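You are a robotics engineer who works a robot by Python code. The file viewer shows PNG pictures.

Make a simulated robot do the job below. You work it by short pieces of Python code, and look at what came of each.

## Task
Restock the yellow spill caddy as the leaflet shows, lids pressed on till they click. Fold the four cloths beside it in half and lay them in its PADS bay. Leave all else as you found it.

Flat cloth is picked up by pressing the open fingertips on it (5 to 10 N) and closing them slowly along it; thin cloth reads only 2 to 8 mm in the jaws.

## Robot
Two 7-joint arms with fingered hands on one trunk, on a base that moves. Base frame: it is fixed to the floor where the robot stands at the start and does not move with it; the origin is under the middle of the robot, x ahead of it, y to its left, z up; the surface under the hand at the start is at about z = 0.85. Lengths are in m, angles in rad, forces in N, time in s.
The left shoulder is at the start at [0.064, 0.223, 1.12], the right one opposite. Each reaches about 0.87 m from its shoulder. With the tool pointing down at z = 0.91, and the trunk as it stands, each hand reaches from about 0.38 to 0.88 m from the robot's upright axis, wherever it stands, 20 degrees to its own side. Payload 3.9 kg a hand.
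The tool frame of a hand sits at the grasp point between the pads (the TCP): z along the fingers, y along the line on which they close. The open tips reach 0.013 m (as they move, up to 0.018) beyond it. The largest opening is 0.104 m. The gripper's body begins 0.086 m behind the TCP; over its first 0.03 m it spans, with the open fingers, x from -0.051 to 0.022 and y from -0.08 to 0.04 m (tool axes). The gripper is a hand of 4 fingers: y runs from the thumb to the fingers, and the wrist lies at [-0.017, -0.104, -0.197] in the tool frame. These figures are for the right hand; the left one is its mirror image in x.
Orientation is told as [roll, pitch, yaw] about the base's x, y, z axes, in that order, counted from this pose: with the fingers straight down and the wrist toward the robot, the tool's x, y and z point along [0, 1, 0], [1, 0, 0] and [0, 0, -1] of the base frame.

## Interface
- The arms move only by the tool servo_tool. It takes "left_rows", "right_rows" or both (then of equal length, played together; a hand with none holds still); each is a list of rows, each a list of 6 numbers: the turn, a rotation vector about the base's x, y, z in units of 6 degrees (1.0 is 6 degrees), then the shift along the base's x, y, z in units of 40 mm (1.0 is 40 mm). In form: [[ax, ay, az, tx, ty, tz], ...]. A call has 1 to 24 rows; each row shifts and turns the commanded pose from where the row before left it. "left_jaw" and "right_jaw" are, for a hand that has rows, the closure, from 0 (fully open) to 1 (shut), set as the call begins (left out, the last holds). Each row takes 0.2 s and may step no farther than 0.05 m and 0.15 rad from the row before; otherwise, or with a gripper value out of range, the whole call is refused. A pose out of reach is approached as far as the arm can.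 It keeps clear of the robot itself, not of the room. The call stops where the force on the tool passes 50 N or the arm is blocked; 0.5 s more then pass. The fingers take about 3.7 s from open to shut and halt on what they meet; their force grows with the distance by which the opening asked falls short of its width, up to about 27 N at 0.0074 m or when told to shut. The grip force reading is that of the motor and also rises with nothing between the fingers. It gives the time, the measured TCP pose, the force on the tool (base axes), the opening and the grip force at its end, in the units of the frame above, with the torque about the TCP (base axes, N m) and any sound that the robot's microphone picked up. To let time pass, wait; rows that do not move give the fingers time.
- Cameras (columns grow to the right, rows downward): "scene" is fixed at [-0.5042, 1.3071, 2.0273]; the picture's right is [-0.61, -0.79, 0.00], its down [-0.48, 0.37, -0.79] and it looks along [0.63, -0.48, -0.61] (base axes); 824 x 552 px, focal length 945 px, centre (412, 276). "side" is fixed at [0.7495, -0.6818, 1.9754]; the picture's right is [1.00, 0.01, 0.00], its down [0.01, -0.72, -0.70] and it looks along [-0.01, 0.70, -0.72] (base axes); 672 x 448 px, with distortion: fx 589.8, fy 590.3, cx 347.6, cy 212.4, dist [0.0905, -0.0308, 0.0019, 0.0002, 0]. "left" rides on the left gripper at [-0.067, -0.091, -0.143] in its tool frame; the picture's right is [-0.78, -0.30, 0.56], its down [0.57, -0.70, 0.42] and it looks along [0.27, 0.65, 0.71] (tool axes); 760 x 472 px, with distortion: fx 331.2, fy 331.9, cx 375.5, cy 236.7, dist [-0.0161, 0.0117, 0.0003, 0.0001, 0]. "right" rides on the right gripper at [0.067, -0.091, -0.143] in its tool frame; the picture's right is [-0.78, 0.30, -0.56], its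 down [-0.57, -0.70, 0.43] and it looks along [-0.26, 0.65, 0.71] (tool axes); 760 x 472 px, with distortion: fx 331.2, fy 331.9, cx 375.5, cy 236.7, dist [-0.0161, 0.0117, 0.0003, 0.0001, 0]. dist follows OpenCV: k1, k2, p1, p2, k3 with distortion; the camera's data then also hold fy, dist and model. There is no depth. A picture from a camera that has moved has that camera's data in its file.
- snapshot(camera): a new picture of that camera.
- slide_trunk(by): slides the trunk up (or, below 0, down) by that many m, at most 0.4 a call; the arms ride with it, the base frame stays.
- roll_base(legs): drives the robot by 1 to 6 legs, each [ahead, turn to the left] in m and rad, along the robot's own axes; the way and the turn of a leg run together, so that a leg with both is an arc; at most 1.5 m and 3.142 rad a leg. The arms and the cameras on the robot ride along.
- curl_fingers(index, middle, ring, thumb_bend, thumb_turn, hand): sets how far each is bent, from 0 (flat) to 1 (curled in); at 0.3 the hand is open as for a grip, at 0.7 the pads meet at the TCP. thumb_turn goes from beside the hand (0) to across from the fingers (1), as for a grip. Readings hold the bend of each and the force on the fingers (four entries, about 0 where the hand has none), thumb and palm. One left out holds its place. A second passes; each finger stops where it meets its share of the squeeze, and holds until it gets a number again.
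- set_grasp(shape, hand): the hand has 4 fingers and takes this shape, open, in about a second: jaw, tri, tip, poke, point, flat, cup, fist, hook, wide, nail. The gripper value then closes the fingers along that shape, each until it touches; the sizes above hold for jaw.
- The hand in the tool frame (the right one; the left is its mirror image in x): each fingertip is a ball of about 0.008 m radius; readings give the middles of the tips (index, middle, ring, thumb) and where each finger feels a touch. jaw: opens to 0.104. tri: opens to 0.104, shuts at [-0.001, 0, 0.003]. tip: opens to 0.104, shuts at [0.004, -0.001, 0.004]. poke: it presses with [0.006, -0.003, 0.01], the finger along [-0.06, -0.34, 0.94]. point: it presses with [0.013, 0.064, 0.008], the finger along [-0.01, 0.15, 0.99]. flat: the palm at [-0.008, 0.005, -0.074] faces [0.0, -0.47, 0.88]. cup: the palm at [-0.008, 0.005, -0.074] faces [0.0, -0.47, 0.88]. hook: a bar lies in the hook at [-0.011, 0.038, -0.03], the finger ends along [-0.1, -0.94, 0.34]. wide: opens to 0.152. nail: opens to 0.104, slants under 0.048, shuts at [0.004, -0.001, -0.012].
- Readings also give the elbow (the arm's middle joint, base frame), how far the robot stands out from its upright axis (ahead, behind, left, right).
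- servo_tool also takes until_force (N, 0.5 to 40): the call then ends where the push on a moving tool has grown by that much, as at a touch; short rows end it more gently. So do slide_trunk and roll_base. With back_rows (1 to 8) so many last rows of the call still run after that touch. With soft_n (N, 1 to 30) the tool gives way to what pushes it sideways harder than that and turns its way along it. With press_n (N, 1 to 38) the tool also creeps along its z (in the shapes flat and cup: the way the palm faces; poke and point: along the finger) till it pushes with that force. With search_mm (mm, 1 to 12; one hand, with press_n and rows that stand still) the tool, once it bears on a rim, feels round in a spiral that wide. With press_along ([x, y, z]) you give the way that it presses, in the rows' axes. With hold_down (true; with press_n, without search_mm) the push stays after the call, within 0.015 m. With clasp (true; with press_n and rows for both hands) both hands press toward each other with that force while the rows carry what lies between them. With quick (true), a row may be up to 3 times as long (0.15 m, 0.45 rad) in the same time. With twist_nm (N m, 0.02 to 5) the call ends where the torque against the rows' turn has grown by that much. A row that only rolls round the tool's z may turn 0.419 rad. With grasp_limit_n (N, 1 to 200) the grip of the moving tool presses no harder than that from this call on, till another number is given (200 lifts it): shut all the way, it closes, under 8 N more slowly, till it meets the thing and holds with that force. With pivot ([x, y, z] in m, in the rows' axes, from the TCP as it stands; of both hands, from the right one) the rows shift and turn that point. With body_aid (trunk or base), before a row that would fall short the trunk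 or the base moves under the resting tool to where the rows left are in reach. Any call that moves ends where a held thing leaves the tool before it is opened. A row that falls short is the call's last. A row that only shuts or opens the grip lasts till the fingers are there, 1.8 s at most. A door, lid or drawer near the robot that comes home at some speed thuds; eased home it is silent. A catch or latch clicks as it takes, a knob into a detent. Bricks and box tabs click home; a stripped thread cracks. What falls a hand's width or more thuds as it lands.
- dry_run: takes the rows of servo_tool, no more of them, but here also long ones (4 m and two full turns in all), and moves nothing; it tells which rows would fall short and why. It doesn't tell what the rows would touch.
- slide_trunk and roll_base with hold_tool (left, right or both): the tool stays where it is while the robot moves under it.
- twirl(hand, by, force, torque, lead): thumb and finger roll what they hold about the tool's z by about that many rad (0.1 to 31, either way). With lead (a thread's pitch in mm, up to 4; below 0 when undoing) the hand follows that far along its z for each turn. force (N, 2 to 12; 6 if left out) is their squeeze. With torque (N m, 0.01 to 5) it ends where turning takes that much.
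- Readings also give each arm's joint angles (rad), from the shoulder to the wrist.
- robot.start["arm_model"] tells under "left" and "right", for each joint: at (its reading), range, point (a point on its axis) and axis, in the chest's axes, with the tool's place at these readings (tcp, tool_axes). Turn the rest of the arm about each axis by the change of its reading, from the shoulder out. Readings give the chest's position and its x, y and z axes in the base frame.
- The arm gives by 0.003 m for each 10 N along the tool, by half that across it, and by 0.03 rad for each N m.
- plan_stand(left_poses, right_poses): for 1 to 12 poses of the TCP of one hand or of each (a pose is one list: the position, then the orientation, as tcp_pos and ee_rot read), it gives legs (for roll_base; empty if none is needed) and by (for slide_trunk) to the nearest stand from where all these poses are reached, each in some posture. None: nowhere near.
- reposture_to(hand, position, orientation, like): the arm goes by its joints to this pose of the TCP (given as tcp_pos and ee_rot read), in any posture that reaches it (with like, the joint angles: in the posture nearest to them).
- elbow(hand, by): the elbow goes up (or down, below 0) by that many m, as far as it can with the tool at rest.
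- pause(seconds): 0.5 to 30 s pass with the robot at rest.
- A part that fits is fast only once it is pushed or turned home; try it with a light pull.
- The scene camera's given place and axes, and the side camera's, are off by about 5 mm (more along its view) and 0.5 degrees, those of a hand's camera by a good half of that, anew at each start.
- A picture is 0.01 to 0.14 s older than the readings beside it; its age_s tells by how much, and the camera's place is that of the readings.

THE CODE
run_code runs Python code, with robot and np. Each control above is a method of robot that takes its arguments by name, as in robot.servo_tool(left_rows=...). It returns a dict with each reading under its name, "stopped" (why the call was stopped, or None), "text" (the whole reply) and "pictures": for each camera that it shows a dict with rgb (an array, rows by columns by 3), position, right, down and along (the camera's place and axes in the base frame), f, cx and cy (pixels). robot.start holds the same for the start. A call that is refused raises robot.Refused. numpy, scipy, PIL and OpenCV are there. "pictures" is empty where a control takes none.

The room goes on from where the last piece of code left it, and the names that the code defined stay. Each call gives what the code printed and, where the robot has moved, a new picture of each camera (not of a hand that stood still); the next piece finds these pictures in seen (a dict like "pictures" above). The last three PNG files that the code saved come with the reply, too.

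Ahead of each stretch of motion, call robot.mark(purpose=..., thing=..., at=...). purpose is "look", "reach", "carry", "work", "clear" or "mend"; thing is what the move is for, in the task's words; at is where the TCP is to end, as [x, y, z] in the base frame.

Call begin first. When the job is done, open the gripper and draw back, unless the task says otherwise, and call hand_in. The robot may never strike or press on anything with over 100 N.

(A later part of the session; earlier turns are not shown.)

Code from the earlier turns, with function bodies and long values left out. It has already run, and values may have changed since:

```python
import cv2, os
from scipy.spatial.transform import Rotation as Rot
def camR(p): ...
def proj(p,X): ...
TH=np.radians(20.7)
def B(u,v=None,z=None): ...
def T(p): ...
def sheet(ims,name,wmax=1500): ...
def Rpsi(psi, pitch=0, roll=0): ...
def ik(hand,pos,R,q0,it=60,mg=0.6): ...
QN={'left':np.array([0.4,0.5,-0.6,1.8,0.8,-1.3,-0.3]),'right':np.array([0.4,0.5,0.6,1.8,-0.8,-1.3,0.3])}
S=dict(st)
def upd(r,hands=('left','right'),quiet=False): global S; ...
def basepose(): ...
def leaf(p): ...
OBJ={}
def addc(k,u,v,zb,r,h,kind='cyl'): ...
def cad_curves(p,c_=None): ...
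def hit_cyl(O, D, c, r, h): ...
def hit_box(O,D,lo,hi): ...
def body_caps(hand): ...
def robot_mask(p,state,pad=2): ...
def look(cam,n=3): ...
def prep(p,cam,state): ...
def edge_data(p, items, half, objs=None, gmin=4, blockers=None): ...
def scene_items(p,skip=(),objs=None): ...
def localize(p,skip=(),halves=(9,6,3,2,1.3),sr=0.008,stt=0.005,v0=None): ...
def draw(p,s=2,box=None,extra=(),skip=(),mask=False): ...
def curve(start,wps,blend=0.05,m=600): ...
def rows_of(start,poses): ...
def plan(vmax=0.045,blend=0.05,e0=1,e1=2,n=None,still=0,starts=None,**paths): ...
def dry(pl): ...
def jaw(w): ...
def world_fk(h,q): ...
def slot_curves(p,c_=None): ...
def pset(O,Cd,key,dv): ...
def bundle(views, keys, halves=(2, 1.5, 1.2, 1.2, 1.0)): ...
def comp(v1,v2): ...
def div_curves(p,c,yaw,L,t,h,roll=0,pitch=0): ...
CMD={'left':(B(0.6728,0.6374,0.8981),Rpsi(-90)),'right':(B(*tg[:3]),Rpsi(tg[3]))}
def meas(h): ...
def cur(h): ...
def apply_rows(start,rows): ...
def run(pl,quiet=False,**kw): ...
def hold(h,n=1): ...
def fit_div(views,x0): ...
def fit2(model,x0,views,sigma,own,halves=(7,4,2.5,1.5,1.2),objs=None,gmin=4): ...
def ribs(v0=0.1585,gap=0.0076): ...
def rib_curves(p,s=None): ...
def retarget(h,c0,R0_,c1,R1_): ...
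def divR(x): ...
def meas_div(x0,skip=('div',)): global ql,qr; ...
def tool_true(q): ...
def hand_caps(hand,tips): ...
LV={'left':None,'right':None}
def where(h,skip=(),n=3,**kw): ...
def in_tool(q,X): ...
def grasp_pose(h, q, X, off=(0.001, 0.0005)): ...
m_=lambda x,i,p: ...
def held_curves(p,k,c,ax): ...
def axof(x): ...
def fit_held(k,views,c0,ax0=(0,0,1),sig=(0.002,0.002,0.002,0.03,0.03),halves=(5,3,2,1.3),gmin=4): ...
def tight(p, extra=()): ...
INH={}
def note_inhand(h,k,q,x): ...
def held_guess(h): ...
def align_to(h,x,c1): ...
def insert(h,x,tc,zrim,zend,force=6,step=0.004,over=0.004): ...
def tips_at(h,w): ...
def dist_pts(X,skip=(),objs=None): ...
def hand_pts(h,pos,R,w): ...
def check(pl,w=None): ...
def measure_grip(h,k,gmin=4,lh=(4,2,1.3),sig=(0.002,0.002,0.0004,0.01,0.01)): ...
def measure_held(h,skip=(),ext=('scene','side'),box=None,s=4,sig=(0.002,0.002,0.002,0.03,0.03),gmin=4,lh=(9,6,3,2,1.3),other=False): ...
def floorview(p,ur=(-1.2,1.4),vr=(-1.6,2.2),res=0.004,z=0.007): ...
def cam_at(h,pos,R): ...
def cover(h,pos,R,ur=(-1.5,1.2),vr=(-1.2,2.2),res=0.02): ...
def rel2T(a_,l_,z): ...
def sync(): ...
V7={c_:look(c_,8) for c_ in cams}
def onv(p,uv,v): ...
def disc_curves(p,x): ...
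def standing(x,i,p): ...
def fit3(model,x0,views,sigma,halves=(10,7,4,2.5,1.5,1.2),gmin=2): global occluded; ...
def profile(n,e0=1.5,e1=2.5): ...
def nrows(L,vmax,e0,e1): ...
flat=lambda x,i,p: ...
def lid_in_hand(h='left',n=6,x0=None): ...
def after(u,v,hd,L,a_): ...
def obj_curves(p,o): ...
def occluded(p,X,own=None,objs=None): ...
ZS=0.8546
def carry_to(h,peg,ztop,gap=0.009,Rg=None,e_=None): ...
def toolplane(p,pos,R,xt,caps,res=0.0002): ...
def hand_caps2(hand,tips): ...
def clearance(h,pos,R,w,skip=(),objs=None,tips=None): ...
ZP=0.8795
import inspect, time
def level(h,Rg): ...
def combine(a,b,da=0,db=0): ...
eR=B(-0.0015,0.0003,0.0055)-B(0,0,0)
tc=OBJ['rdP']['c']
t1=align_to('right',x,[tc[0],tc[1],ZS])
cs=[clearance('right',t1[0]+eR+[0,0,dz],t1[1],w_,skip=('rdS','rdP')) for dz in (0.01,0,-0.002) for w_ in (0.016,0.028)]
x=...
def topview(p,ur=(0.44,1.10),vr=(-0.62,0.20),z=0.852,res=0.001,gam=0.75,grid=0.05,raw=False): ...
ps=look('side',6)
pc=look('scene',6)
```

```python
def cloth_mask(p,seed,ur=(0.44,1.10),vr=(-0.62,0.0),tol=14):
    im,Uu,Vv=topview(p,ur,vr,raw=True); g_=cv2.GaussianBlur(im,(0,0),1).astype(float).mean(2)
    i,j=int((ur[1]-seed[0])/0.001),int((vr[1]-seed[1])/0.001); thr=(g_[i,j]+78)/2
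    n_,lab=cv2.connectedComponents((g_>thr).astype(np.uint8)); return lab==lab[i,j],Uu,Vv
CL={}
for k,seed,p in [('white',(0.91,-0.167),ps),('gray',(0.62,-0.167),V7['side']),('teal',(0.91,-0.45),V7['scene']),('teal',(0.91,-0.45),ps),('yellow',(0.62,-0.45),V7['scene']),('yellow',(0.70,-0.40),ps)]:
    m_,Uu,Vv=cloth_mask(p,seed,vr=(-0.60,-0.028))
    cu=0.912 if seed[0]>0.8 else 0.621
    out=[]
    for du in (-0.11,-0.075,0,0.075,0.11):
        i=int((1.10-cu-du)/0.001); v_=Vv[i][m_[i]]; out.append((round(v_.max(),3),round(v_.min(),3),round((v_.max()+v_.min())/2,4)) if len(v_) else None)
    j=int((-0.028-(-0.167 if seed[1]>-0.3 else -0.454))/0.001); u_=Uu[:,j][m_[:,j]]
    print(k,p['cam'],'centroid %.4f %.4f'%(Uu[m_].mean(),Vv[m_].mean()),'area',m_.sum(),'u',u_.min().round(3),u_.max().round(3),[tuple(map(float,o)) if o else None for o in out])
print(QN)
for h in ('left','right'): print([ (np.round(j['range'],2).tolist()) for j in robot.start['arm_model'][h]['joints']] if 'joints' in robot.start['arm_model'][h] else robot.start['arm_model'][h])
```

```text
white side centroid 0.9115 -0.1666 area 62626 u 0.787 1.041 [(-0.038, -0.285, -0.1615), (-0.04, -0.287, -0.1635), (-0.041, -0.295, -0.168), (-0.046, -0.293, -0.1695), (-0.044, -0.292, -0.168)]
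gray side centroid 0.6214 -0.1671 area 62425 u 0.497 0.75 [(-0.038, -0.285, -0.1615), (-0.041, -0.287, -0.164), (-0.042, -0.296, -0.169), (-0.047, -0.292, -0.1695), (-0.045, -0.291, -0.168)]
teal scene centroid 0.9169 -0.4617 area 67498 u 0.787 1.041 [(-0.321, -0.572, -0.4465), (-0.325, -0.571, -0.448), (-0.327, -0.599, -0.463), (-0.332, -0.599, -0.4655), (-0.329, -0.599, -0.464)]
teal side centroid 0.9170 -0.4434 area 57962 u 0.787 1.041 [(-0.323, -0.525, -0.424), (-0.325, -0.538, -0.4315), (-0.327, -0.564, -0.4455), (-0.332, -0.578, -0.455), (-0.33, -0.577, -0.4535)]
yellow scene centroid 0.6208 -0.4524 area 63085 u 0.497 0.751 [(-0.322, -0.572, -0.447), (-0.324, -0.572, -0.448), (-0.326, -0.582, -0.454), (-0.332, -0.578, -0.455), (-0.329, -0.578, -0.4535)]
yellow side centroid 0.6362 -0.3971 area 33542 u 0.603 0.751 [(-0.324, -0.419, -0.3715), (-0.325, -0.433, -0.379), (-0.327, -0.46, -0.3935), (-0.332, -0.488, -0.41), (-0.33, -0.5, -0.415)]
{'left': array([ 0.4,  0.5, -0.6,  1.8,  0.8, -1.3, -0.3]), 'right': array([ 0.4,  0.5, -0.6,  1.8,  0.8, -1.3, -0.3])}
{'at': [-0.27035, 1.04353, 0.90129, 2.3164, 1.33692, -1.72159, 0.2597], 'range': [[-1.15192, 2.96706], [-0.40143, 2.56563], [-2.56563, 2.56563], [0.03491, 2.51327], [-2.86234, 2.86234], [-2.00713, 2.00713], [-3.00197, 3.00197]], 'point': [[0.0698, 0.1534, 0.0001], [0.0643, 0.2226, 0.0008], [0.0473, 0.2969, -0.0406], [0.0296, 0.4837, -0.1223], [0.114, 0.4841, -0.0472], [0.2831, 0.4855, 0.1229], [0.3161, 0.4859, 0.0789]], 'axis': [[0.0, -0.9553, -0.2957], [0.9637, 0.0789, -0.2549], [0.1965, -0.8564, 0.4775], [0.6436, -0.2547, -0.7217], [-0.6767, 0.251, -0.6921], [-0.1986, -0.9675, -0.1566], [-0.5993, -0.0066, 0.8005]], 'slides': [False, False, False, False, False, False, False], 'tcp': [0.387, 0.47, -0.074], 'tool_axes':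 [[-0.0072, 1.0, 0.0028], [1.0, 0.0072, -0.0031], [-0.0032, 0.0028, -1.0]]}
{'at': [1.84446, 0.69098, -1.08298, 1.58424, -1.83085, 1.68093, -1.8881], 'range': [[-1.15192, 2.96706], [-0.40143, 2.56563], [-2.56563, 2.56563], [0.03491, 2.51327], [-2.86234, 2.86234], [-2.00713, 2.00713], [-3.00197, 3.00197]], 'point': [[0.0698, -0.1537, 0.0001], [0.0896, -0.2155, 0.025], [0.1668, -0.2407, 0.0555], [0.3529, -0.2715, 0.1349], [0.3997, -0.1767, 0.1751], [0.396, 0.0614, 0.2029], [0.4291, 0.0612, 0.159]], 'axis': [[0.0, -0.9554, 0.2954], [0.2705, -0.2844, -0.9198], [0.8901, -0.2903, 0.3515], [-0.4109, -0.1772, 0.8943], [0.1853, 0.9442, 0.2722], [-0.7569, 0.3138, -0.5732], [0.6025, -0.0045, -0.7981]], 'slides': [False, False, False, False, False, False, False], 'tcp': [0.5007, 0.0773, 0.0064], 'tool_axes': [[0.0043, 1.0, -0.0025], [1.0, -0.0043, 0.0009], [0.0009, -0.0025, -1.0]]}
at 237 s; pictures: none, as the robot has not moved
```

```python
import itertools
CLO={'gray':(0.621,-0.1637,-0.1695),'white':(0.9115,-0.1637,-0.1695),'yellow':(0.621,-0.448,-0.455),'teal':(0.9115,-0.448,-0.455)}
DH=0.075; PSI={'left':-90,'right':90}
def seqm(hand,stand,poses,q0=None):
    ub,vb,hd,zc=stand; Rb=Rot.from_euler('z',TH+np.radians(hd)).as_matrix(); o=B(ub,vb,zc); q=QN[hand] if q0 is None else q0; mm=9; Q=[]
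    for P_ in poses:
        q,e,mg=ik(hand,Rb.T@(B(*P_[:3])-o),Rb.T@Rpsi(*P_[3:]),q,it=40)
        if e>1e-3: return -1,Q
        mg=mg.copy(); mg[3]=min((q[3]-0.35),(2.513-q[3])*1.5); mm=min(mm,mg.min()); Q.append(q)
        if mm<0: return mm,Q
    return mm,Q
t0=time.time(); RES={}
for ub,vb,hd,zc in itertools.product((0.12,0.19,0.26,0.32),(-0.33,-0.24,-0.15,-0.06,0.03,0.127),(-40,-25,-12,0,12,25),(1.20,1.27)):
    st=(ub,vb,hd,zc)
    for far in ('left','right'):
        sg={h:(1 if h==far else -1) for h in PSI}
        mb=min(seqm(h,st,[(0.67+sg[h]*DH,0.135,1.03,PSI[h]),(0.67+sg[h]*DH,0.04,0.875,PSI[h])])[0] for h in PSI)
        r_={'bay':mb}
        for k,(cu,vn,vf) in CLO.items():
            m_=9
            for h in PSI:
                v_=vf if sg[h]>0 else vn
                m_=min(m_,seqm(h,st,[(cu+sg[h]*DH,v_,0.864,PSI[h]),(cu+sg[h]*DH,v_,1.03,PSI[h])])[0])
                if m_<0: break
            r_[k]=m_
        RES[st+(far,)]=r_
    if time.time()-t0>900: print('time'); break
print(time.time()-t0,len(RES))
for ks in (['gray'],['white'],['yellow'],['teal'],['gray','yellow'],['gray','white'],['white','teal'],['gray','white','yellow'],['gray','white','yellow','teal']):
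    sc=sorted(((min([r_['bay']]+[r_[k] for k in ks]),st) for st,r_ in RES.items()),reverse=True)[:5]
    print(ks,[(round(float(a_),2),b_) for a_,b_ in sc])
```

```text
22.042436122894287 576
['gray'] [(0.53, (0.19, 0.127, -25, 1.27, 'left')), (0.52, (0.19, 0.127, -25, 1.2, 'left')), (0.52, (0.12, 0.03, -12, 1.27, 'left')), (0.52, (0.12, 0.127, -25, 1.27, 'left')), (0.52, (0.12, 0.03, -12, 1.2, 'left'))]
['white'] [(0.51, (0.32, -0.24, 25, 1.27, 'right')), (0.47, (0.32, -0.33, 25, 1.27, 'right')), (0.44, (0.32, -0.15, 0, 1.2, 'left')), (0.43, (0.26, -0.24, 25, 1.2, 'right')), (0.42, (0.32, -0.33, 25, 1.2, 'right'))]
['yellow'] [(0.39, (0.19, -0.06, -25, 1.2, 'left')), (0.38, (0.26, -0.06, -25, 1.27, 'left')), (0.38, (0.19, -0.15, 0, 1.2, 'right')), (0.37, (0.19, -0.15, -12, 1.2, 'left')), (0.37, (0.26, -0.06, -12, 1.2, 'left'))]
['teal'] [(0.22, (0.32, -0.33, 25, 1.2, 'right')), (0.19, (0.32, -0.33, 12, 1.2, 'right')), (0.14, (0.32, -0.24, 12, 1.2, 'right')), (0.12, (0.32, -0.24, 12, 1.27, 'right')), (0.12, (0.32, -0.24, 0, 1.27, 'right'))]
['gray', 'yellow'] [(0.39, (0.19, -0.06, -25, 1.2, 'left')), (0.36, (0.19, 0.03, -40, 1.2, 'left')), (0.34, (0.19, -0.06, -25, 1.27, 'left')), (0.3, (0.19, 0.03, -40, 1.27, 'left')), (0.3, (0.19, -0.15, -12, 1.27, 'left'))]
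['gray', 'white'] [(0.13, (0.26, -0.24, -12, 1.2, 'left')), (0.11, (0.26, -0.06, 12, 1.2, 'right')), (0.07, (0.26, -0.33, 25, 1.2, 'right')), (0.06, (0.26, 0.03, -25, 1.2, 'left')), (0.06, (0.26, -0.06, -25, 1.2, 'left'))]
['white', 'teal'] [(0.22, (0.32, -0.33, 25, 1.2, 'right')), (0.19, (0.32, -0.33, 12, 1.2, 'right')), (0.14, (0.32, -0.24, 12, 1.2, 'right')), (0.12, (0.32, -0.24, 12, 1.27, 'right')), (0.06, (0.32, -0.15, -25, 1.2, 'left'))]
['gray', 'white', 'yellow'] [(0.06, (0.26, 0.03, -25, 1.2, 'left')), (0.06, (0.26, -0.06, -25, 1.2, 'left')), (0.05, (0.26, -0.24, 25, 1.2, 'right')), (0.01, (0.26, -0.33, 25, 1.2, 'right')), (-0.01, (0.32, -0.15, 25, 1.27, 'right'))]
['gray', 'white', 'yellow', 'teal'] [(-0.04, (0.32, -0.15, -25, 1.2, 'left')), (-0.1, (0.32, -0.33, 25, 1.2, 'right')), (-0.14, (0.32, -0.15, 0, 1.2, 'right')), (-0.16, (0.32, -0.24, -25, 1.2, 'left')), (-0.17, (0.32, -0.24, 12, 1.2, 'right'))]
at 237 s; pictures: none, as the robot has not moved
```

```python
ub,vb,hd0,zc=basepose()
for hd in (-15,-20,-25,-30,-35):
    st=(ub,vb,hd,zc); out=[]
    for h,s_ in (('left',1),('right',-1)):
        ps_=[(0.621+s_*DH,-0.167,1.0,PSI[h]),(0.621+s_*DH,-0.167,0.864,PSI[h]),(0.621+s_*DH,-0.167,1.03,PSI[h]),(0.67+s_*DH,0.135,1.03,PSI[h]),(0.67+s_*DH,0.135,0.97,PSI[h]),(0.67+s_*DH,0.035,0.875,PSI[h])]
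        m_,Q=seqm(h,st,ps_); out.append((h,round(float(m_),2),[np.round(q_,1).tolist() for q_ in Q[1::2]]))
    print(hd,out)
HD=-25
def Gm(pos,R,dh):
    c_=B(ub,vb,0); Rz=Rot.from_euler('z',np.radians(dh)).as_matrix(); return c_+Rz@(np.array(pos)-c_),Rz@R
dh=hd0-HD
W={}
for h,s_ in (('left',1),('right',-1)):
    W[h]=[Gm(B(*p_),Rpsi(PSI[h]),dh) for p_ in [(0.621+s_*DH,-0.167,1.02),(0.621+s_*DH,-0.167,0.864),(0.621+s_*DH,-0.167,1.03),(0.67+s_*DH,0.135,1.03),(0.67+s_*DH,0.135,0.97),(0.67+s_*DH,0.035,0.875)]]
pR,RR=CMD['right']; pL,RL=CMD['left']
rows={'left_rows':rows_of(CMD['left'],[(pL+[0,0,0.02],RL)]+W['left']),'right_rows':rows_of(CMD['right'],[(pR+[0,0,0.12],RR)]+W['right'])}
d=robot.dry_run(**rows); print(d['text'])
```

```text
-15 [('left', 0.52, [[0.8, 0.1, -0.9, 1.3, 0.9, -1.0, -0.3], [0.5, 0.8, -0.3, 2.1, 1.4, -1.5, -0.5], [0.5, 0.5, -0.7, 1.7, 1.1, -1.2, -0.6]]), ('right', 0.38, [[0.2, 1.0, -0.5, 2.0, 1.5, -1.3, -1.2], [0.9, 0.5, -0.9, 2.2, 1.3, -1.3, -0.3], [0.6, 0.7, -1.0, 2.0, 1.3, -1.1, -0.7]])]
-20 [('left', 0.54, [[0.7, 0.2, -0.8, 1.4, 0.8, -1.1, -0.3], [0.3, 0.9, -0.2, 2.1, 1.4, -1.5, -0.5], [0.4, 0.6, -0.6, 1.8, 1.0, -1.2, -0.5]]), ('right', 0.47, [[0.3, 1.0, -0.6, 2.0, 1.5, -1.3, -1.2], [0.9, 0.5, -1.0, 2.1, 1.3, -1.3, -0.3], [0.7, 0.7, -1.1, 2.0, 1.3, -1.1, -0.7]])]
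-25 [('left', 0.49, [[0.6, 0.2, -0.7, 1.5, 0.7, -1.1, -0.3], [0.2, 0.9, -0.0, 2.2, 1.4, -1.5, -0.5], [0.3, 0.7, -0.5, 1.9, 1.0, -1.2, -0.5]]), ('right', 0.52, [[0.5, 0.9, -0.7, 1.9, 1.6, -1.3, -1.2], [1.0, 0.4, -1.0, 2.0, 1.4, -1.3, -0.4], [0.8, 0.6, -1.2, 1.9, 1.4, -1.1, -0.7]])]
-30 [('left', 0.41, [[0.5, 0.3, -0.7, 1.6, 0.7, -1.1, -0.3], [0.0, 0.9, 0.1, 2.2, 1.4, -1.5, -0.5], [0.1, 0.7, -0.4, 1.9, 1.0, -1.2, -0.5]]), ('right', 0.53, [[0.6, 0.8, -0.9, 1.8, 1.6, -1.3, -1.2], [1.1, 0.3, -1.1, 1.9, 1.4, -1.3, -0.4], [0.9, 0.5, -1.2, 1.8, 1.4, -1.1, -0.8]])]
-35 [('left', 0.35, [[0.4, 0.4, -0.6, 1.7, 0.7, -1.1, -0.2], [-0.2, 0.9, 0.3, 2.3, 1.4, -1.5, -0.5], [0.0, 0.8, -0.3, 2.0, 1.1, -1.2, -0.5]]), ('right', 0.53, [[0.7, 0.7, -1.0, 1.8, 1.6, -1.3, -1.2], [1.2, 0.2, -1.1, 1.8, 1.5, -1.2, -0.5], [1.0, 0.4, -1.3, 1.7, 1.5, -1.1, -0.8]])]
every row is in reach
left fingertips at the last pose, as now bent (base frame): [[0.487, 0.615, 0.871], [0.496, 0.633, 0.871], [0.475, 0.665, 0.929], [0.444, 0.646, 0.872]]
right fingertips at the last pose, as now bent (base frame): [[0.387, 0.498, 0.87], [0.395, 0.515, 0.871], [0.42, 0.524, 0.939], [0.418, 0.492, 0.872]]
at 237 s; pictures: scene, side
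```

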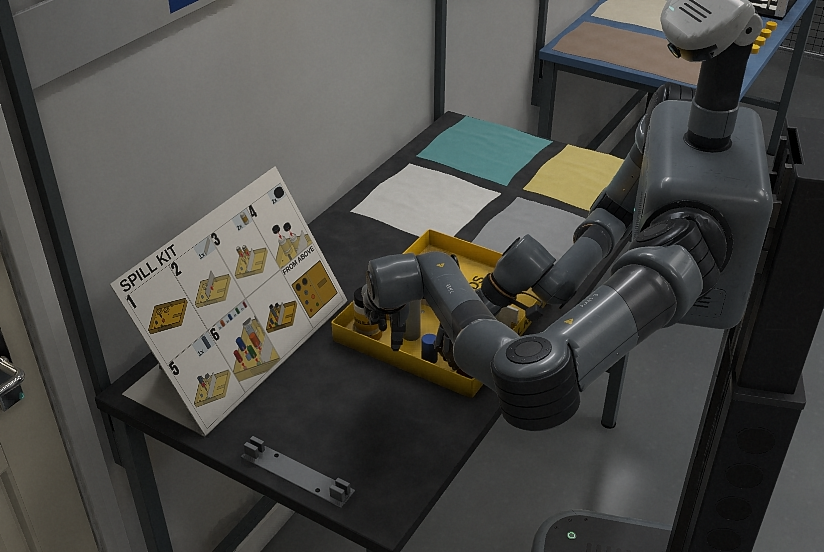

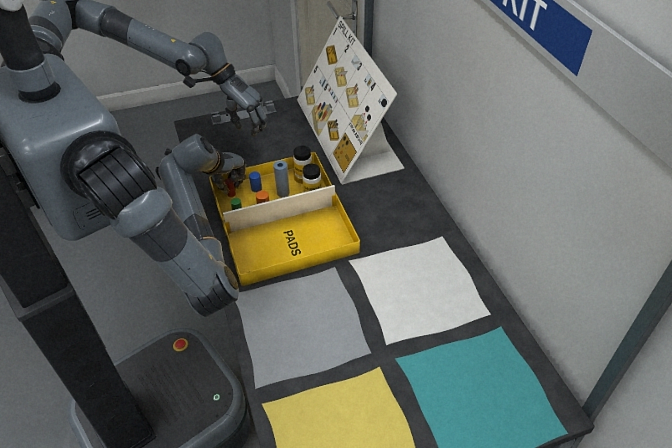

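```python
del INH['right']; OBJ['rdS']['c']=B(0.5643,0.2905,ZS); OBJ['rdS']['on']='rdP'
HD=-22; dh=hd0-HD
WL=Gm(B(0.696,-0.1695,1.01),Rpsi(-90),dh); WR=Gm(B(0.546,-0.1637,1.01),Rpsi(90),dh); print(T(WL[0]),T(WR[0]))
plR=plan(e0=2,right=[(pR+[0,0,0.115],RR,0.03),WR]); n_=len(plR['right_rows'])
plL=plan(n=n_-5,e0=2,left=[(pL+B(0.03,-0.02,0.025),RL,0.03),WL])
pl=combine(plL,plR,5,0); check(pl,{'left':0.06,'right':0.03}); d=dry(pl)
print(np.round(np.array(pl['right_rows']),2))
```

```text
[0.7725 0.217  1.01  ] [0.6546 0.124  1.01  ]
   left 83 83 83 83 83 87 85 71 57 49 48 49 49 49 49 50
   right 3:rdS 13:rdS 55 81 82 76 71 67 66 67 70 72 72 72 73 74
   hh 77 70 67 67 70 76 84 86 79 74 72 72 72 62 57 54
DRY {'left_rows': 16, 'right_rows': 16} every row is in reach
left fingertips at the last pose, as now bent (base frame): [[0.664, 0.456, 1.006], [0.675, 0.473, 1.006], [0.655, 0.505, 1.064], [0.623, 0.489, 1.007]]
right fingertips at the last pose, as now bent (base frame): [[0.552, 0.346, 1.005], [0.561, 0.363, 1.006], [0.587, 0.37, 1.074], [0.583, 0.338, 1.007]]
[[ 0.    0.    0.    0.    0.    0.37]
 [ 0.    0.    0.    0.    0.    0.74]
 [ 0.    0.    0.    0.   -0.    1.11]
 [ 0.    0.01  0.93  0.22 -0.19  0.68]
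 [ 0.    0.01  1.29  0.31 -0.26  0.03]
 [ 0.    0.01  1.29  0.31 -0.26  0.03]
 [ 0.    0.01  1.29  0.31 -0.26  0.03]
 [ 0.    0.01  1.29  0.31 -0.26  0.03]
 [ 0.    0.01  1.29  0.31 -0.26  0.03]
 [ 0.    0.01  1.29  0.31 -0.26  0.03]
 [ 0.    0.01  1.29  0.31 -0.26  0.03]
 [ 0.    0.01  1.29  0.31 -0.26  0.03]
 [ 0.    0.01  1.29  0.31 -0.26  0.03]
 [ 0.    0.01  1.29  0.31 -0.26  0.03]
 [ 0.    0.01  0.86  0.2  -0.18  0.02]
 [ 0.    0.    0.43  0.1  -0.09  0.01]]
at 237 s; pictures: scene, side
```

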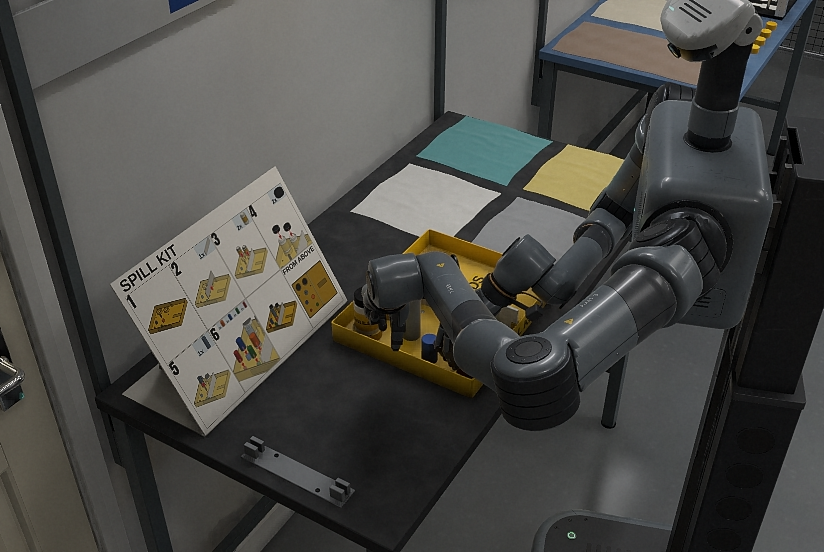

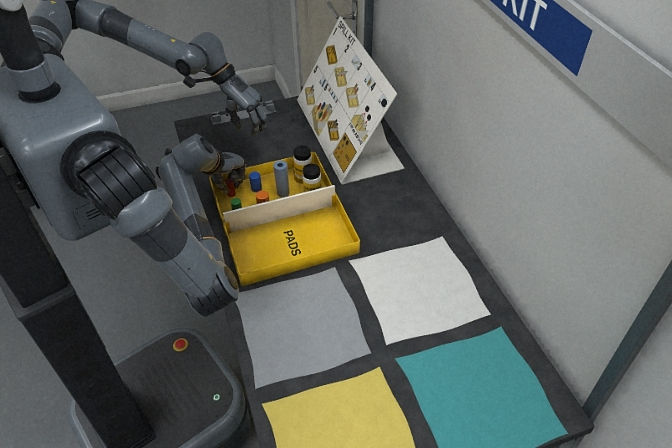

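```python
robot.mark(purpose='clear',thing='red sleeve',at=list(map(float,pR+[0,0,0.115])))
r=run(hold('right',1),right_jaw=jaw(0.030))
r=run(pl,left_jaw=jaw(0.06))
if not r.get('stopped'):
    robot.mark(purpose='reach',thing='grey cloth',at=list(map(float,B(0.621,-0.167,1.01))))
    r=robot.roll_base(legs=[[0.0,float(np.radians(HD-hd0))]]); upd(r,['left','right']); sync(); print(basepose())
qL=where('left',v0=LV['left']['v'],halves=(9,6,3,2,1.3),n=4); qR=where('right',v0=LV['right']['v'],halves=(9,6,3,2,1.3),n=4)
sheet([draw(qL,1),draw(qR,1)],'c1.png',1600)
```

```text
right t238.1 uvz [0.5645 0.2904 0.8799] rpy [-0.9  0.5 40.1] F [ 0.2 -0.1 -0.4] M [0.03 0.01 0.02] w 0.0318 g 0.0 [0.0, 0.0, 0.1, 0.0, 0.1, 0.0] q [ 0.23  0.43 -1.16  2.11 -0.13 -1.4   0.93] el [ 0.46 -0.12  1.  ]
  | right joints allow a turn about the tool's z of: [1.047, -2.443]
left t241.8 uvz [0.7727 0.2158 1.0097] rpy [ -0.2   0.  -49.7] F [ 0.1 -0.6 -0.2] M [0.06 0.01 0.  ] w 0.0591 g 0.0 [0.0, 0.0, 0.0, 0.1, 0.0, 0.1] q [ 1.26  0.65 -1.26  1.71  1.3  -0.87  0.13] el [0.45 0.54 1.23]
right t241.8 uvz [0.6541 0.1229 1.0096] rpy [ -0.1  -0.2 130.4] F [-0.  -0.1 -0.5] M [ 0.01  0.03 -0.01] w 0.0318 g 0.1 [0.0, 0.0, 0.1, 0.0, 0.0, 0.1] q [ 0.39  0.89 -0.32  2.17  1.68 -1.65 -0.96] el [ 0.53 -0.22  1.11]
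  | left joints allow a turn about the tool's z of: [1.396, -1.222]
  | right joints allow a turn about the tool's z of: [1.047, -1.396]
left t244.5 uvz [ 0.6952 -0.1723  1.0103] rpy [ -0.2  -0.1 -90.3] F [-0.1 -0.3  0. ] M [ 0.03 -0.01  0.  ] w 0.0591 g 0.0 [0.0, 0.0, 0.1, 0.0, 0.0, 0.0] q [ 1.26  0.65 -1.26  1.71  1.3  -0.87  0.13] el [0.66 0.28 1.23]
right t244.5 uvz [ 0.5444 -0.1658  1.0097] rpy [ 0.  -0.2 89.7] F [-0.2 -0.2 -0.6] M [ 0.07 -0.02 -0.03] w 0.0318 g 0.0 [0.0, 0.0, 0.0, 0.1, 0.1, 0.1] q [ 0.39  0.89 -0.32  2.17  1.68 -1.65 -0.96] el [ 0.23 -0.35  1.11]
(np.float64(0.20770531928581032), np.float64(0.12248877638534723), np.float64(-21.845915590261647), 1.2686)
left (0, nan, nan) rot [ 0. -0.  0.] cam shift [0. 0. 0.] tcp true-told [0. 0. 0.]
right (181, 0.18, 0.96) rot [ 0.0037 -0.0064 -0.0092] cam shift [-0.0022 -0.001   0.0045] tcp true-told [-0.0005 -0.0011  0.0053]
at 244 s; pictures: scene, right, left, side, c1.png
```

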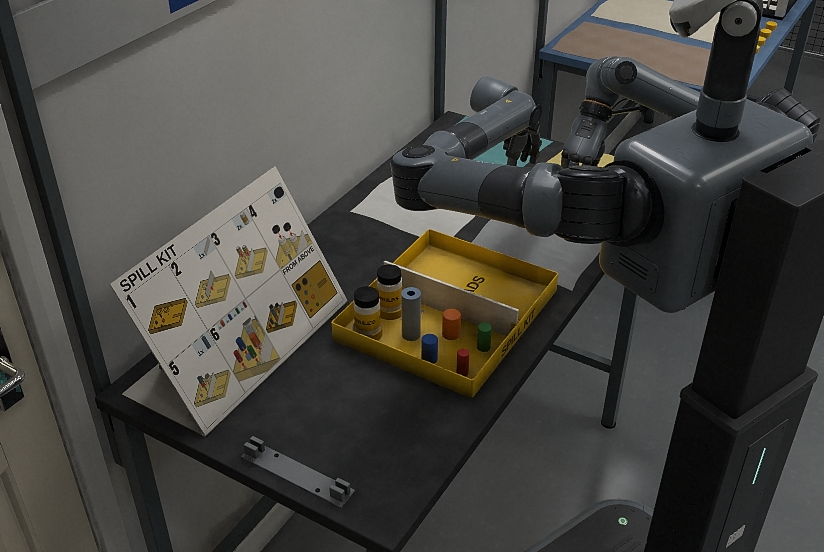

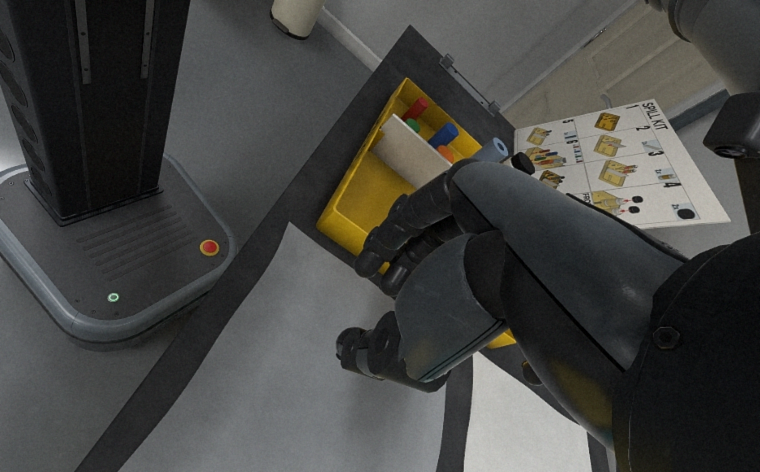

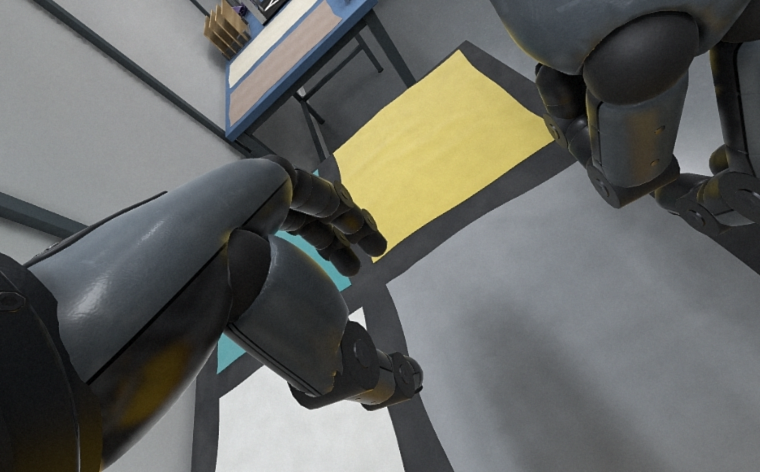

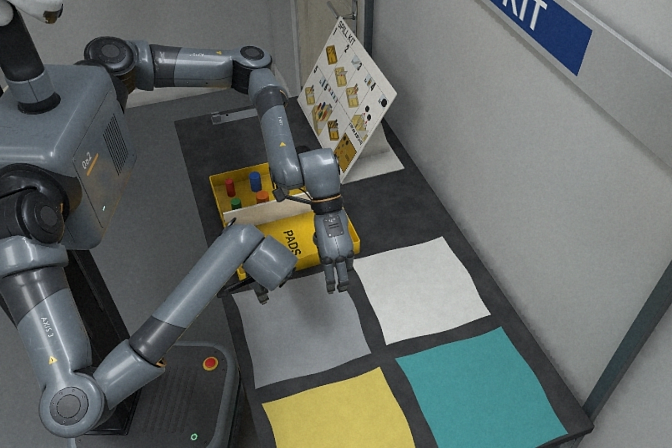

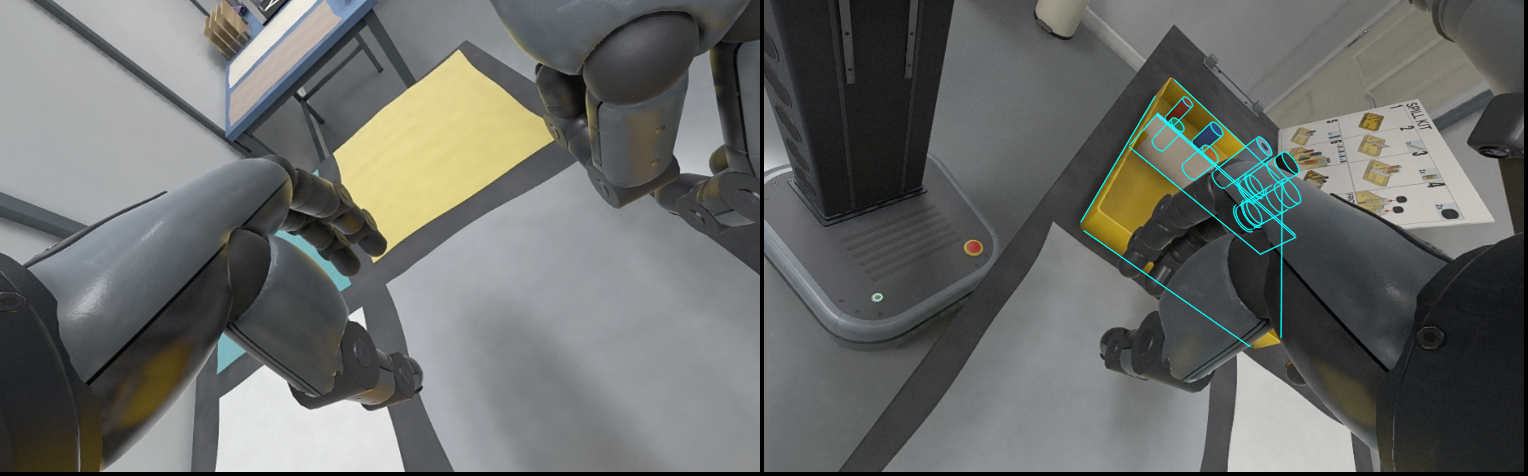

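```python
pc=look('scene',6); ps=look('side',6)
for k in ('orS','blS','grS','rdS','roll','lid1','lid2'):
    xx,qq,sd,m=fit_held(k,[pc,ps,qR],OBJ[k]['c'],sig=(0.002,0.002,0.002,0.02,0.02)); print(k,xx,qq)
pl_=look('left',4); pr_=look('right',4)
def edges_on(im,ref,ur,vr):
    g_=cv2.GaussianBlur(ref,(0,0),1).mean(2); e_=cv2.Canny(g_.astype(np.uint8),40,90); o=im.copy(); o[e_>0]=(255,0,0); return o
ur=(0.46,0.86); vr=(-0.60,0.0)
ref=topview(V7['side'],ur,vr,raw=True)[0]
sheet([cv2.resize(edges_on(topview(p_,ur,vr),ref,ur,vr),None,fx=1.4,fy=1.4) for p_ in (pl_,pr_)],'c1.png',1800)
ims=[]
for h in ('left','right'):
    p_,R_=meas(h); tips=np.array(S[h+'_fingertips'])@R_.T+p_
    for cam in (ps,pc):
        uv=proj(cam,tips); c_=uv[[0,1,3]].mean(0).astype(int); im=cv2.resize((255*(cam['rgb'][c_[1]-30:c_[1]+30,c_[0]-30:c_[0]+30]/255.)**0.6).astype(np.uint8),None,fx=7,fy=7,interpolation=cv2.INTER_CUBIC)
        for t_,u_ in zip(tips,uv):
            rr=0.0075*cam['f']/np.linalg.norm(t_-cam['position'])*7; cv2.circle(im,tuple(((u_-c_+30.5)*7).astype(int)),int(rr),(0,255,255),1)
        ims.append(im)
sheet(ims,'c2.png',1800)
```

```text
orS [ 0.6334  0.2107  0.8547  0.0046 -0.0238] [(90, 0.1), (54, 0.23), (16, 0.18)]
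blS [ 0.6339  0.2907  0.8543 -0.0067 -0.0041] [(77, 0.12), (83, 0.1), (66, 0.1)]
grS [ 0.5635  0.211   0.8543  0.0183 -0.0178] [(89, 0.16), (55, 0.18), (26, 0.14)]
rdS [0.5646 0.2907 0.8541 0.0015 0.0073] [(77, 0.14), (89, 0.1), (67, 0.16)]
roll [ 0.6982  0.249   0.8528  0.0098 -0.0099] [(90, 0.17), (25, 0.26), (0, -1)]
lid1 [ 0.7701  0.2895  0.9341 -0.0005 -0.0057] [(90, 0.09), (0, -1), (0, -1)]
lid2 [ 0.7716  0.2097  0.9336 -0.003  -0.0068] [(90, 0.12), (0, -1), (0, -1)]
at 244 s; pictures: c1.png, c2.png
```

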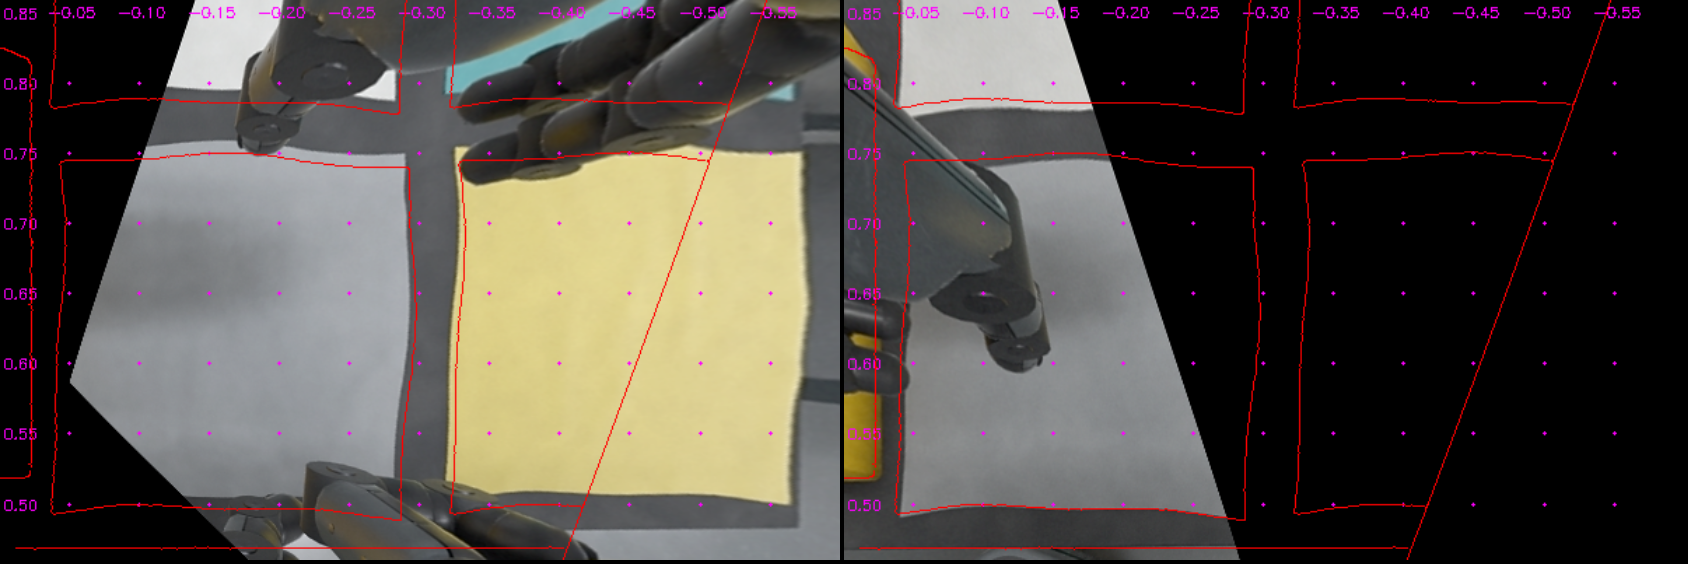

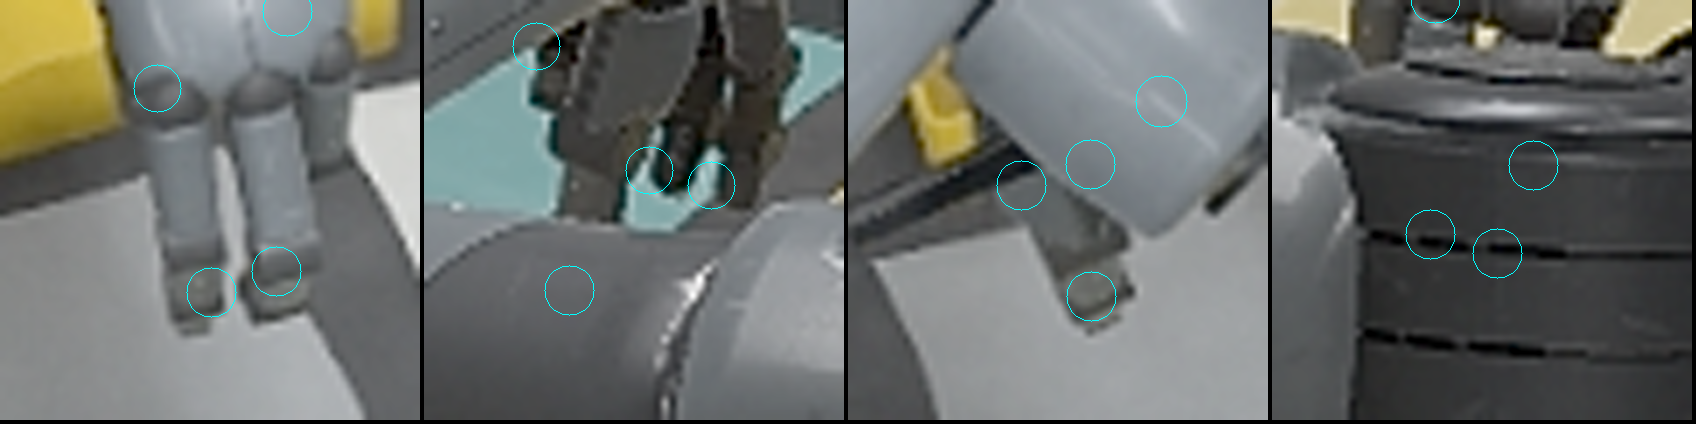

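```python
ET={'left':np.array([-0.005,-0.003,0]),'right':np.array([-0.001,-0.001,0])}
def P3(h,u,v,z): return B(*(np.array([u,v,z])-ET[h]))
gL=(P3('left',0.696,-0.1695,0.872),Rpsi(-90)); gR=(P3('right',0.546,-0.1637,0.872),Rpsi(90))
pl=plan(vmax=0.035,e0=1,e1=3,left=[gL],right=[gR]); check(pl,{'left':0.06,'right':0.06})
robot.mark(purpose='reach',thing='grey cloth',at=list(map(float,(gL[0]+gR[0])/2-[0,0,0.007])))
r=run(pl,left_jaw=jaw(0.06),right_jaw=jaw(0.06),grasp_limit_n=200)
both=lambda n:{'left_rows':[[0.]*6]*n,'right_rows':[[0.]*6]*n}
if not r.get('stopped'):
    r=run(both(7),press_n=7)
    for h in ('left','right'): print(h,S[h+'_fingertips'],S.get(h+'_touch'))
```

```text
left 140 118 104 96 93 92
   right 134 113 98 90 85 83
   hh 56 57 57 57 58 58
left t246.1 uvz [ 0.7004 -0.1664  0.8712] rpy [ -0.2   0.2 -90. ] F [-0.1 -0.2  0.3] M [ 0.04 -0.01  0.  ] w 0.0591 g 0.1 [0.1, 0.0, 0.1, 0.0, 0.0, 0.0] q [ 1.08  0.52 -1.39  1.49  1.17 -0.67  0.04] el [0.64 0.27 1.16]
right t246.1 uvz [ 0.5468 -0.1628  0.8714] rpy [ 0.  -0.2 89.7] F [-0.  -0.1 -0.4] M [0.04 0.01 0.  ] w 0.0579 g 0.2 [0.0, 0.0, 0.1, 0.0, 0.0, 0.0] q [ 0.28  0.8  -0.54  1.97  1.44 -1.46 -1.19] el [ 0.21 -0.32  1.07]
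  | left joints allow a turn about the tool's z of: [1.047, -1.222]
  | right joints allow a turn about the tool's z of: [2.793, -1.396]
left t247.8 uvz [ 0.7005 -0.1662  0.8626] rpy [  0.2   0.  -90.1] F [0.8 0.3 7.2] M [ 0.28 -0.04 -0.01] w 0.0597 g 0.1 [0.0, 0.0, 0.0, 0.0, 0.0, 0.0] q [ 1.07  0.5  -1.4   1.47  1.16 -0.65  0.03] el [0.64 0.26 1.16]
right t247.8 uvz [ 0.5465 -0.1616  0.8627] rpy [-0.3  0.1 89.8] F [-1.  -0.9 10. ] M [ 0.11 -0.01  0.05] w 0.0609 g 0.1 [0.0, 0.1, 0.0, 0.1, 0.0, 0.0] q [ 0.28  0.79 -0.56  1.95  1.43 -1.45 -1.21] el [ 0.21 -0.32  1.07]
  | left joints allow a turn about the tool's z of: [0.873, -1.222]
  | right joints allow a turn about the tool's z of: [2.618, -1.396]
  (left: aim taken from the reading; it differed by [-0.0005  0.0003 -0.0094])
  (right: aim taken from the reading; it differed by [-0.0005  0.0011 -0.0093])
left [[-0.0096, 0.0384, 0.0041], [0.0108, 0.0373, 0.0045], [0.0301, -0.0076, -0.0544], [0.0004, -0.0388, 0.0031]] [[-0.0052, 0.0095, 0.0051], [0.0086, 0.0097, 0.0046], None, [0.0015, -0.0138, 0.0026]]
right [[0.01, 0.0372, 0.0034], [-0.0106, 0.0381, 0.0037], [-0.0296, -0.0071, -0.0537], [0.0007, -0.0395, 0.0034]] [[0.0046, 0.0086, 0.0038], [-0.0071, 0.0089, 0.0035], None, [-0.002, -0.0112, 0.0036]]
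at 248 s; pictures: scene, right, left, side
```

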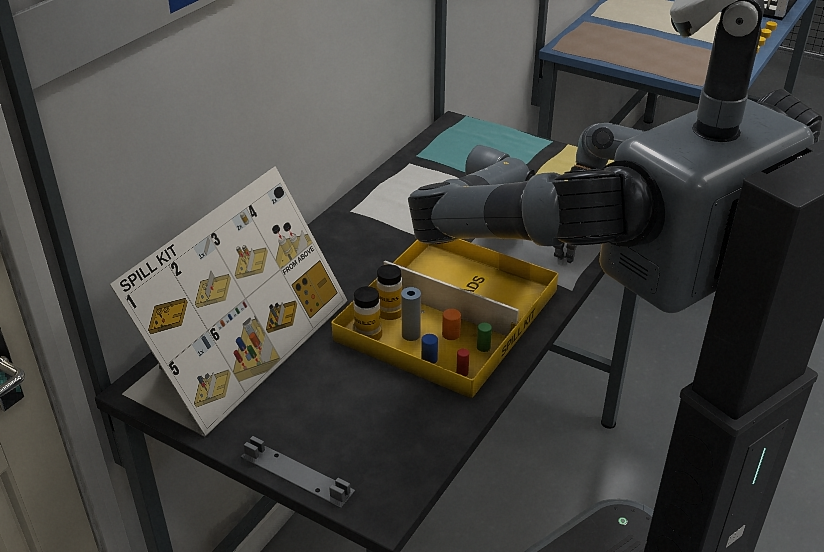

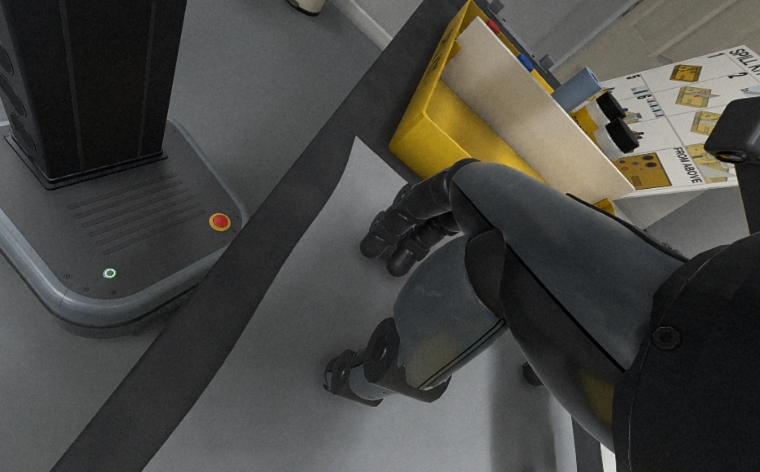

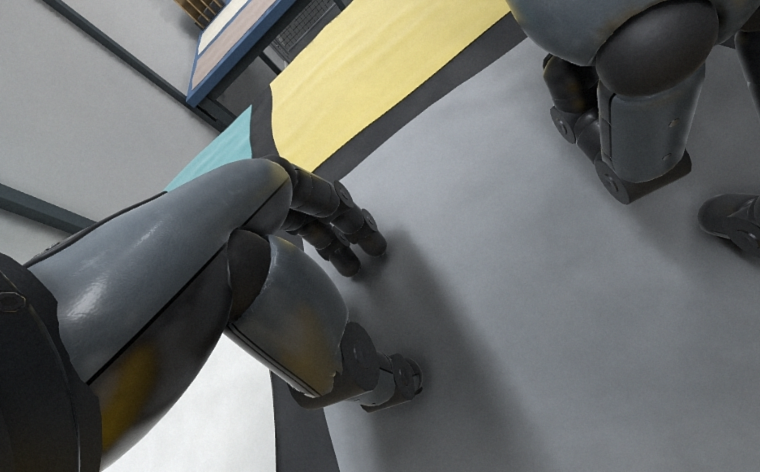

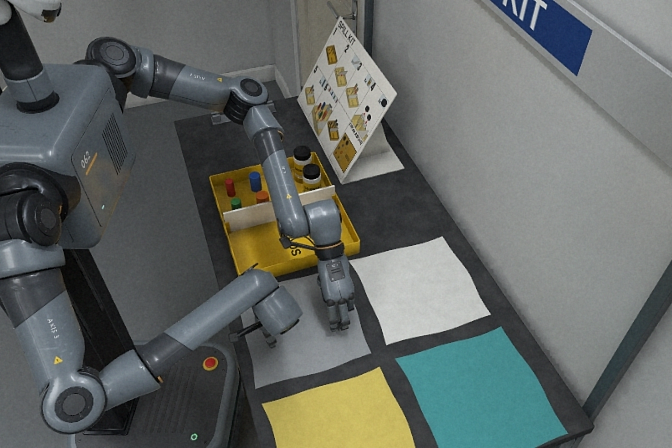

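```python
def rotrow(rv_uv,t_uv=(0,0,0)): return list(map(float,np.r_[B(*rv_uv)/6.,B(*t_uv)/0.04]))
pl=both(3); pl['left_rows']=[rotrow((0.7,0,0))]+[[0.]*6]*2
robot.mark(purpose='work',thing='grey cloth',at=list(map(float,(meas('left')[0]+meas('right')[0])/2)))
r=run(pl,press_n=7)
```

```text
left t248.9 uvz [ 0.7006 -0.1667  0.8625] rpy [  0.2   0.1 -90.2] F [0.9 1.6 8.4] M [ 0.05 -0.08 -0.04] w 0.0594 g 0.2 [0.0, 0.0, 0.1, 0.1, 0.1, 0.0] q [ 1.07  0.5  -1.4   1.47  1.16 -0.65  0.03] el [0.64 0.26 1.16]
right t248.9 uvz [ 0.5464 -0.162   0.8628] rpy [-0.2 -0.3 89.8] F [ 0.  -2.2  5.5] M [0.23 0.02 0.01] w 0.0585 g 0.0 [0.1, 0.0, 0.0, 0.1, 0.0, 0.1] q [ 0.28  0.79 -0.55  1.95  1.44 -1.45 -1.21] el [ 0.21 -0.32  1.07]
  | left joints allow a turn about the tool's z of: [0.873, -1.222]
  | right joints allow a turn about the tool's z of: [2.618, -1.396]
  (left: aim taken from the reading; it differed by [ 0.0001 -0.0005 -0.0001])
  (right: aim taken from the reading; it differed by [-0.     -0.0004  0.0001])
at 249 s; pictures: scene, side
```

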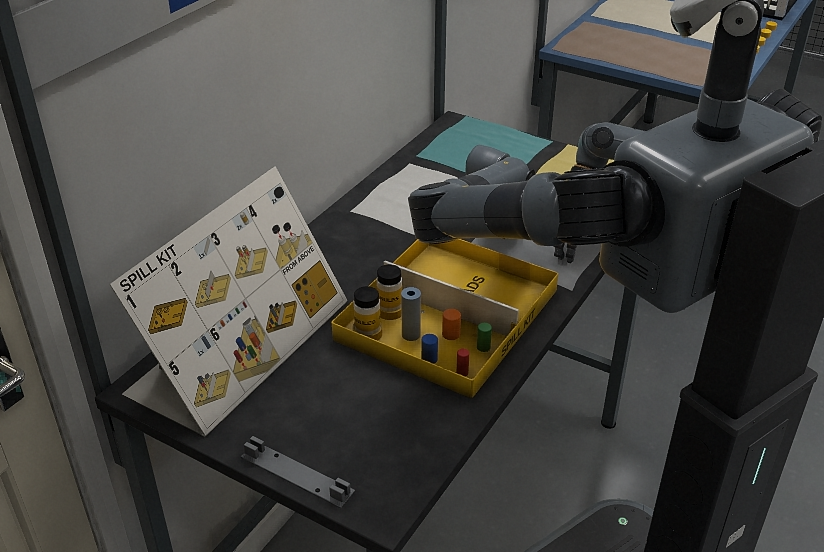

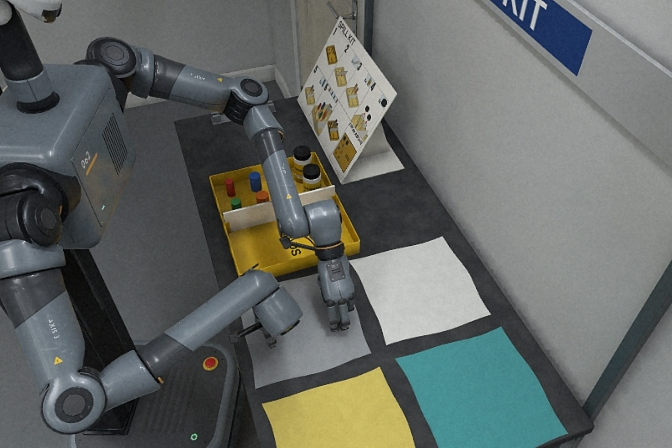

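```python
pl=both(13); pl['right_rows']=[rotrow((0.35,0,0))]+[[0.]*6]*12
r=run(pl,press_n=7,left_jaw=1.0,right_jaw=1.0)
for h in ('left','right'): print(h,S[h+'_fingertips'],r.get(h+'_touch'))
```

```text
left t252.0 uvz [ 0.6991 -0.1658  0.861 ] rpy [  0.2   0.6 -90.2] F [-0.6  0.4  4.3] M [ 0.02 -0.03  0.01] w 0.0174 g 27.0 [0.1, 0.0, 0.0, 0.0, 0.1, 0.0] q [ 1.07  0.49 -1.4   1.46  1.16 -0.66  0.03] el [0.63 0.26 1.16]
right t252.0 uvz [ 0.5462 -0.1598  0.8622] rpy [-0.1 -0.4 90.3] F [-2.5  2.  10.5] M [-0.    0.02  0.  ] w 0.0012 g 27.6 [0.0, 0.1, 0.1, 0.0, 0.0, 0.0] q [ 0.28  0.79 -0.56  1.95  1.44 -1.45 -1.22] el [ 0.22 -0.32  1.07]
  | left joints allow a turn about the tool's z of: [0.873, -1.222]
  | right joints allow a turn about the tool's z of: [2.618, -1.396]
  (left: aim taken from the reading; it differed by [-0.0015  0.0009 -0.0015])
  (right: aim taken from the reading; it differed by [-0.0002  0.0022 -0.0006])
left [[-0.0072, 0.0087, 0.0011], [0.0112, 0.0147, -0.0012], [0.0306, -0.0074, -0.0594], [0.0016, -0.0042, -0.0018]] None
right [[0.0071, 0.0002, 0.0032], [-0.0111, -0.001, 0.0006], [-0.0295, -0.0066, -0.0643], [-0.0009, -0.0049, -0.0007]] None
at 252 s; pictures: scene, right, left, side
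```

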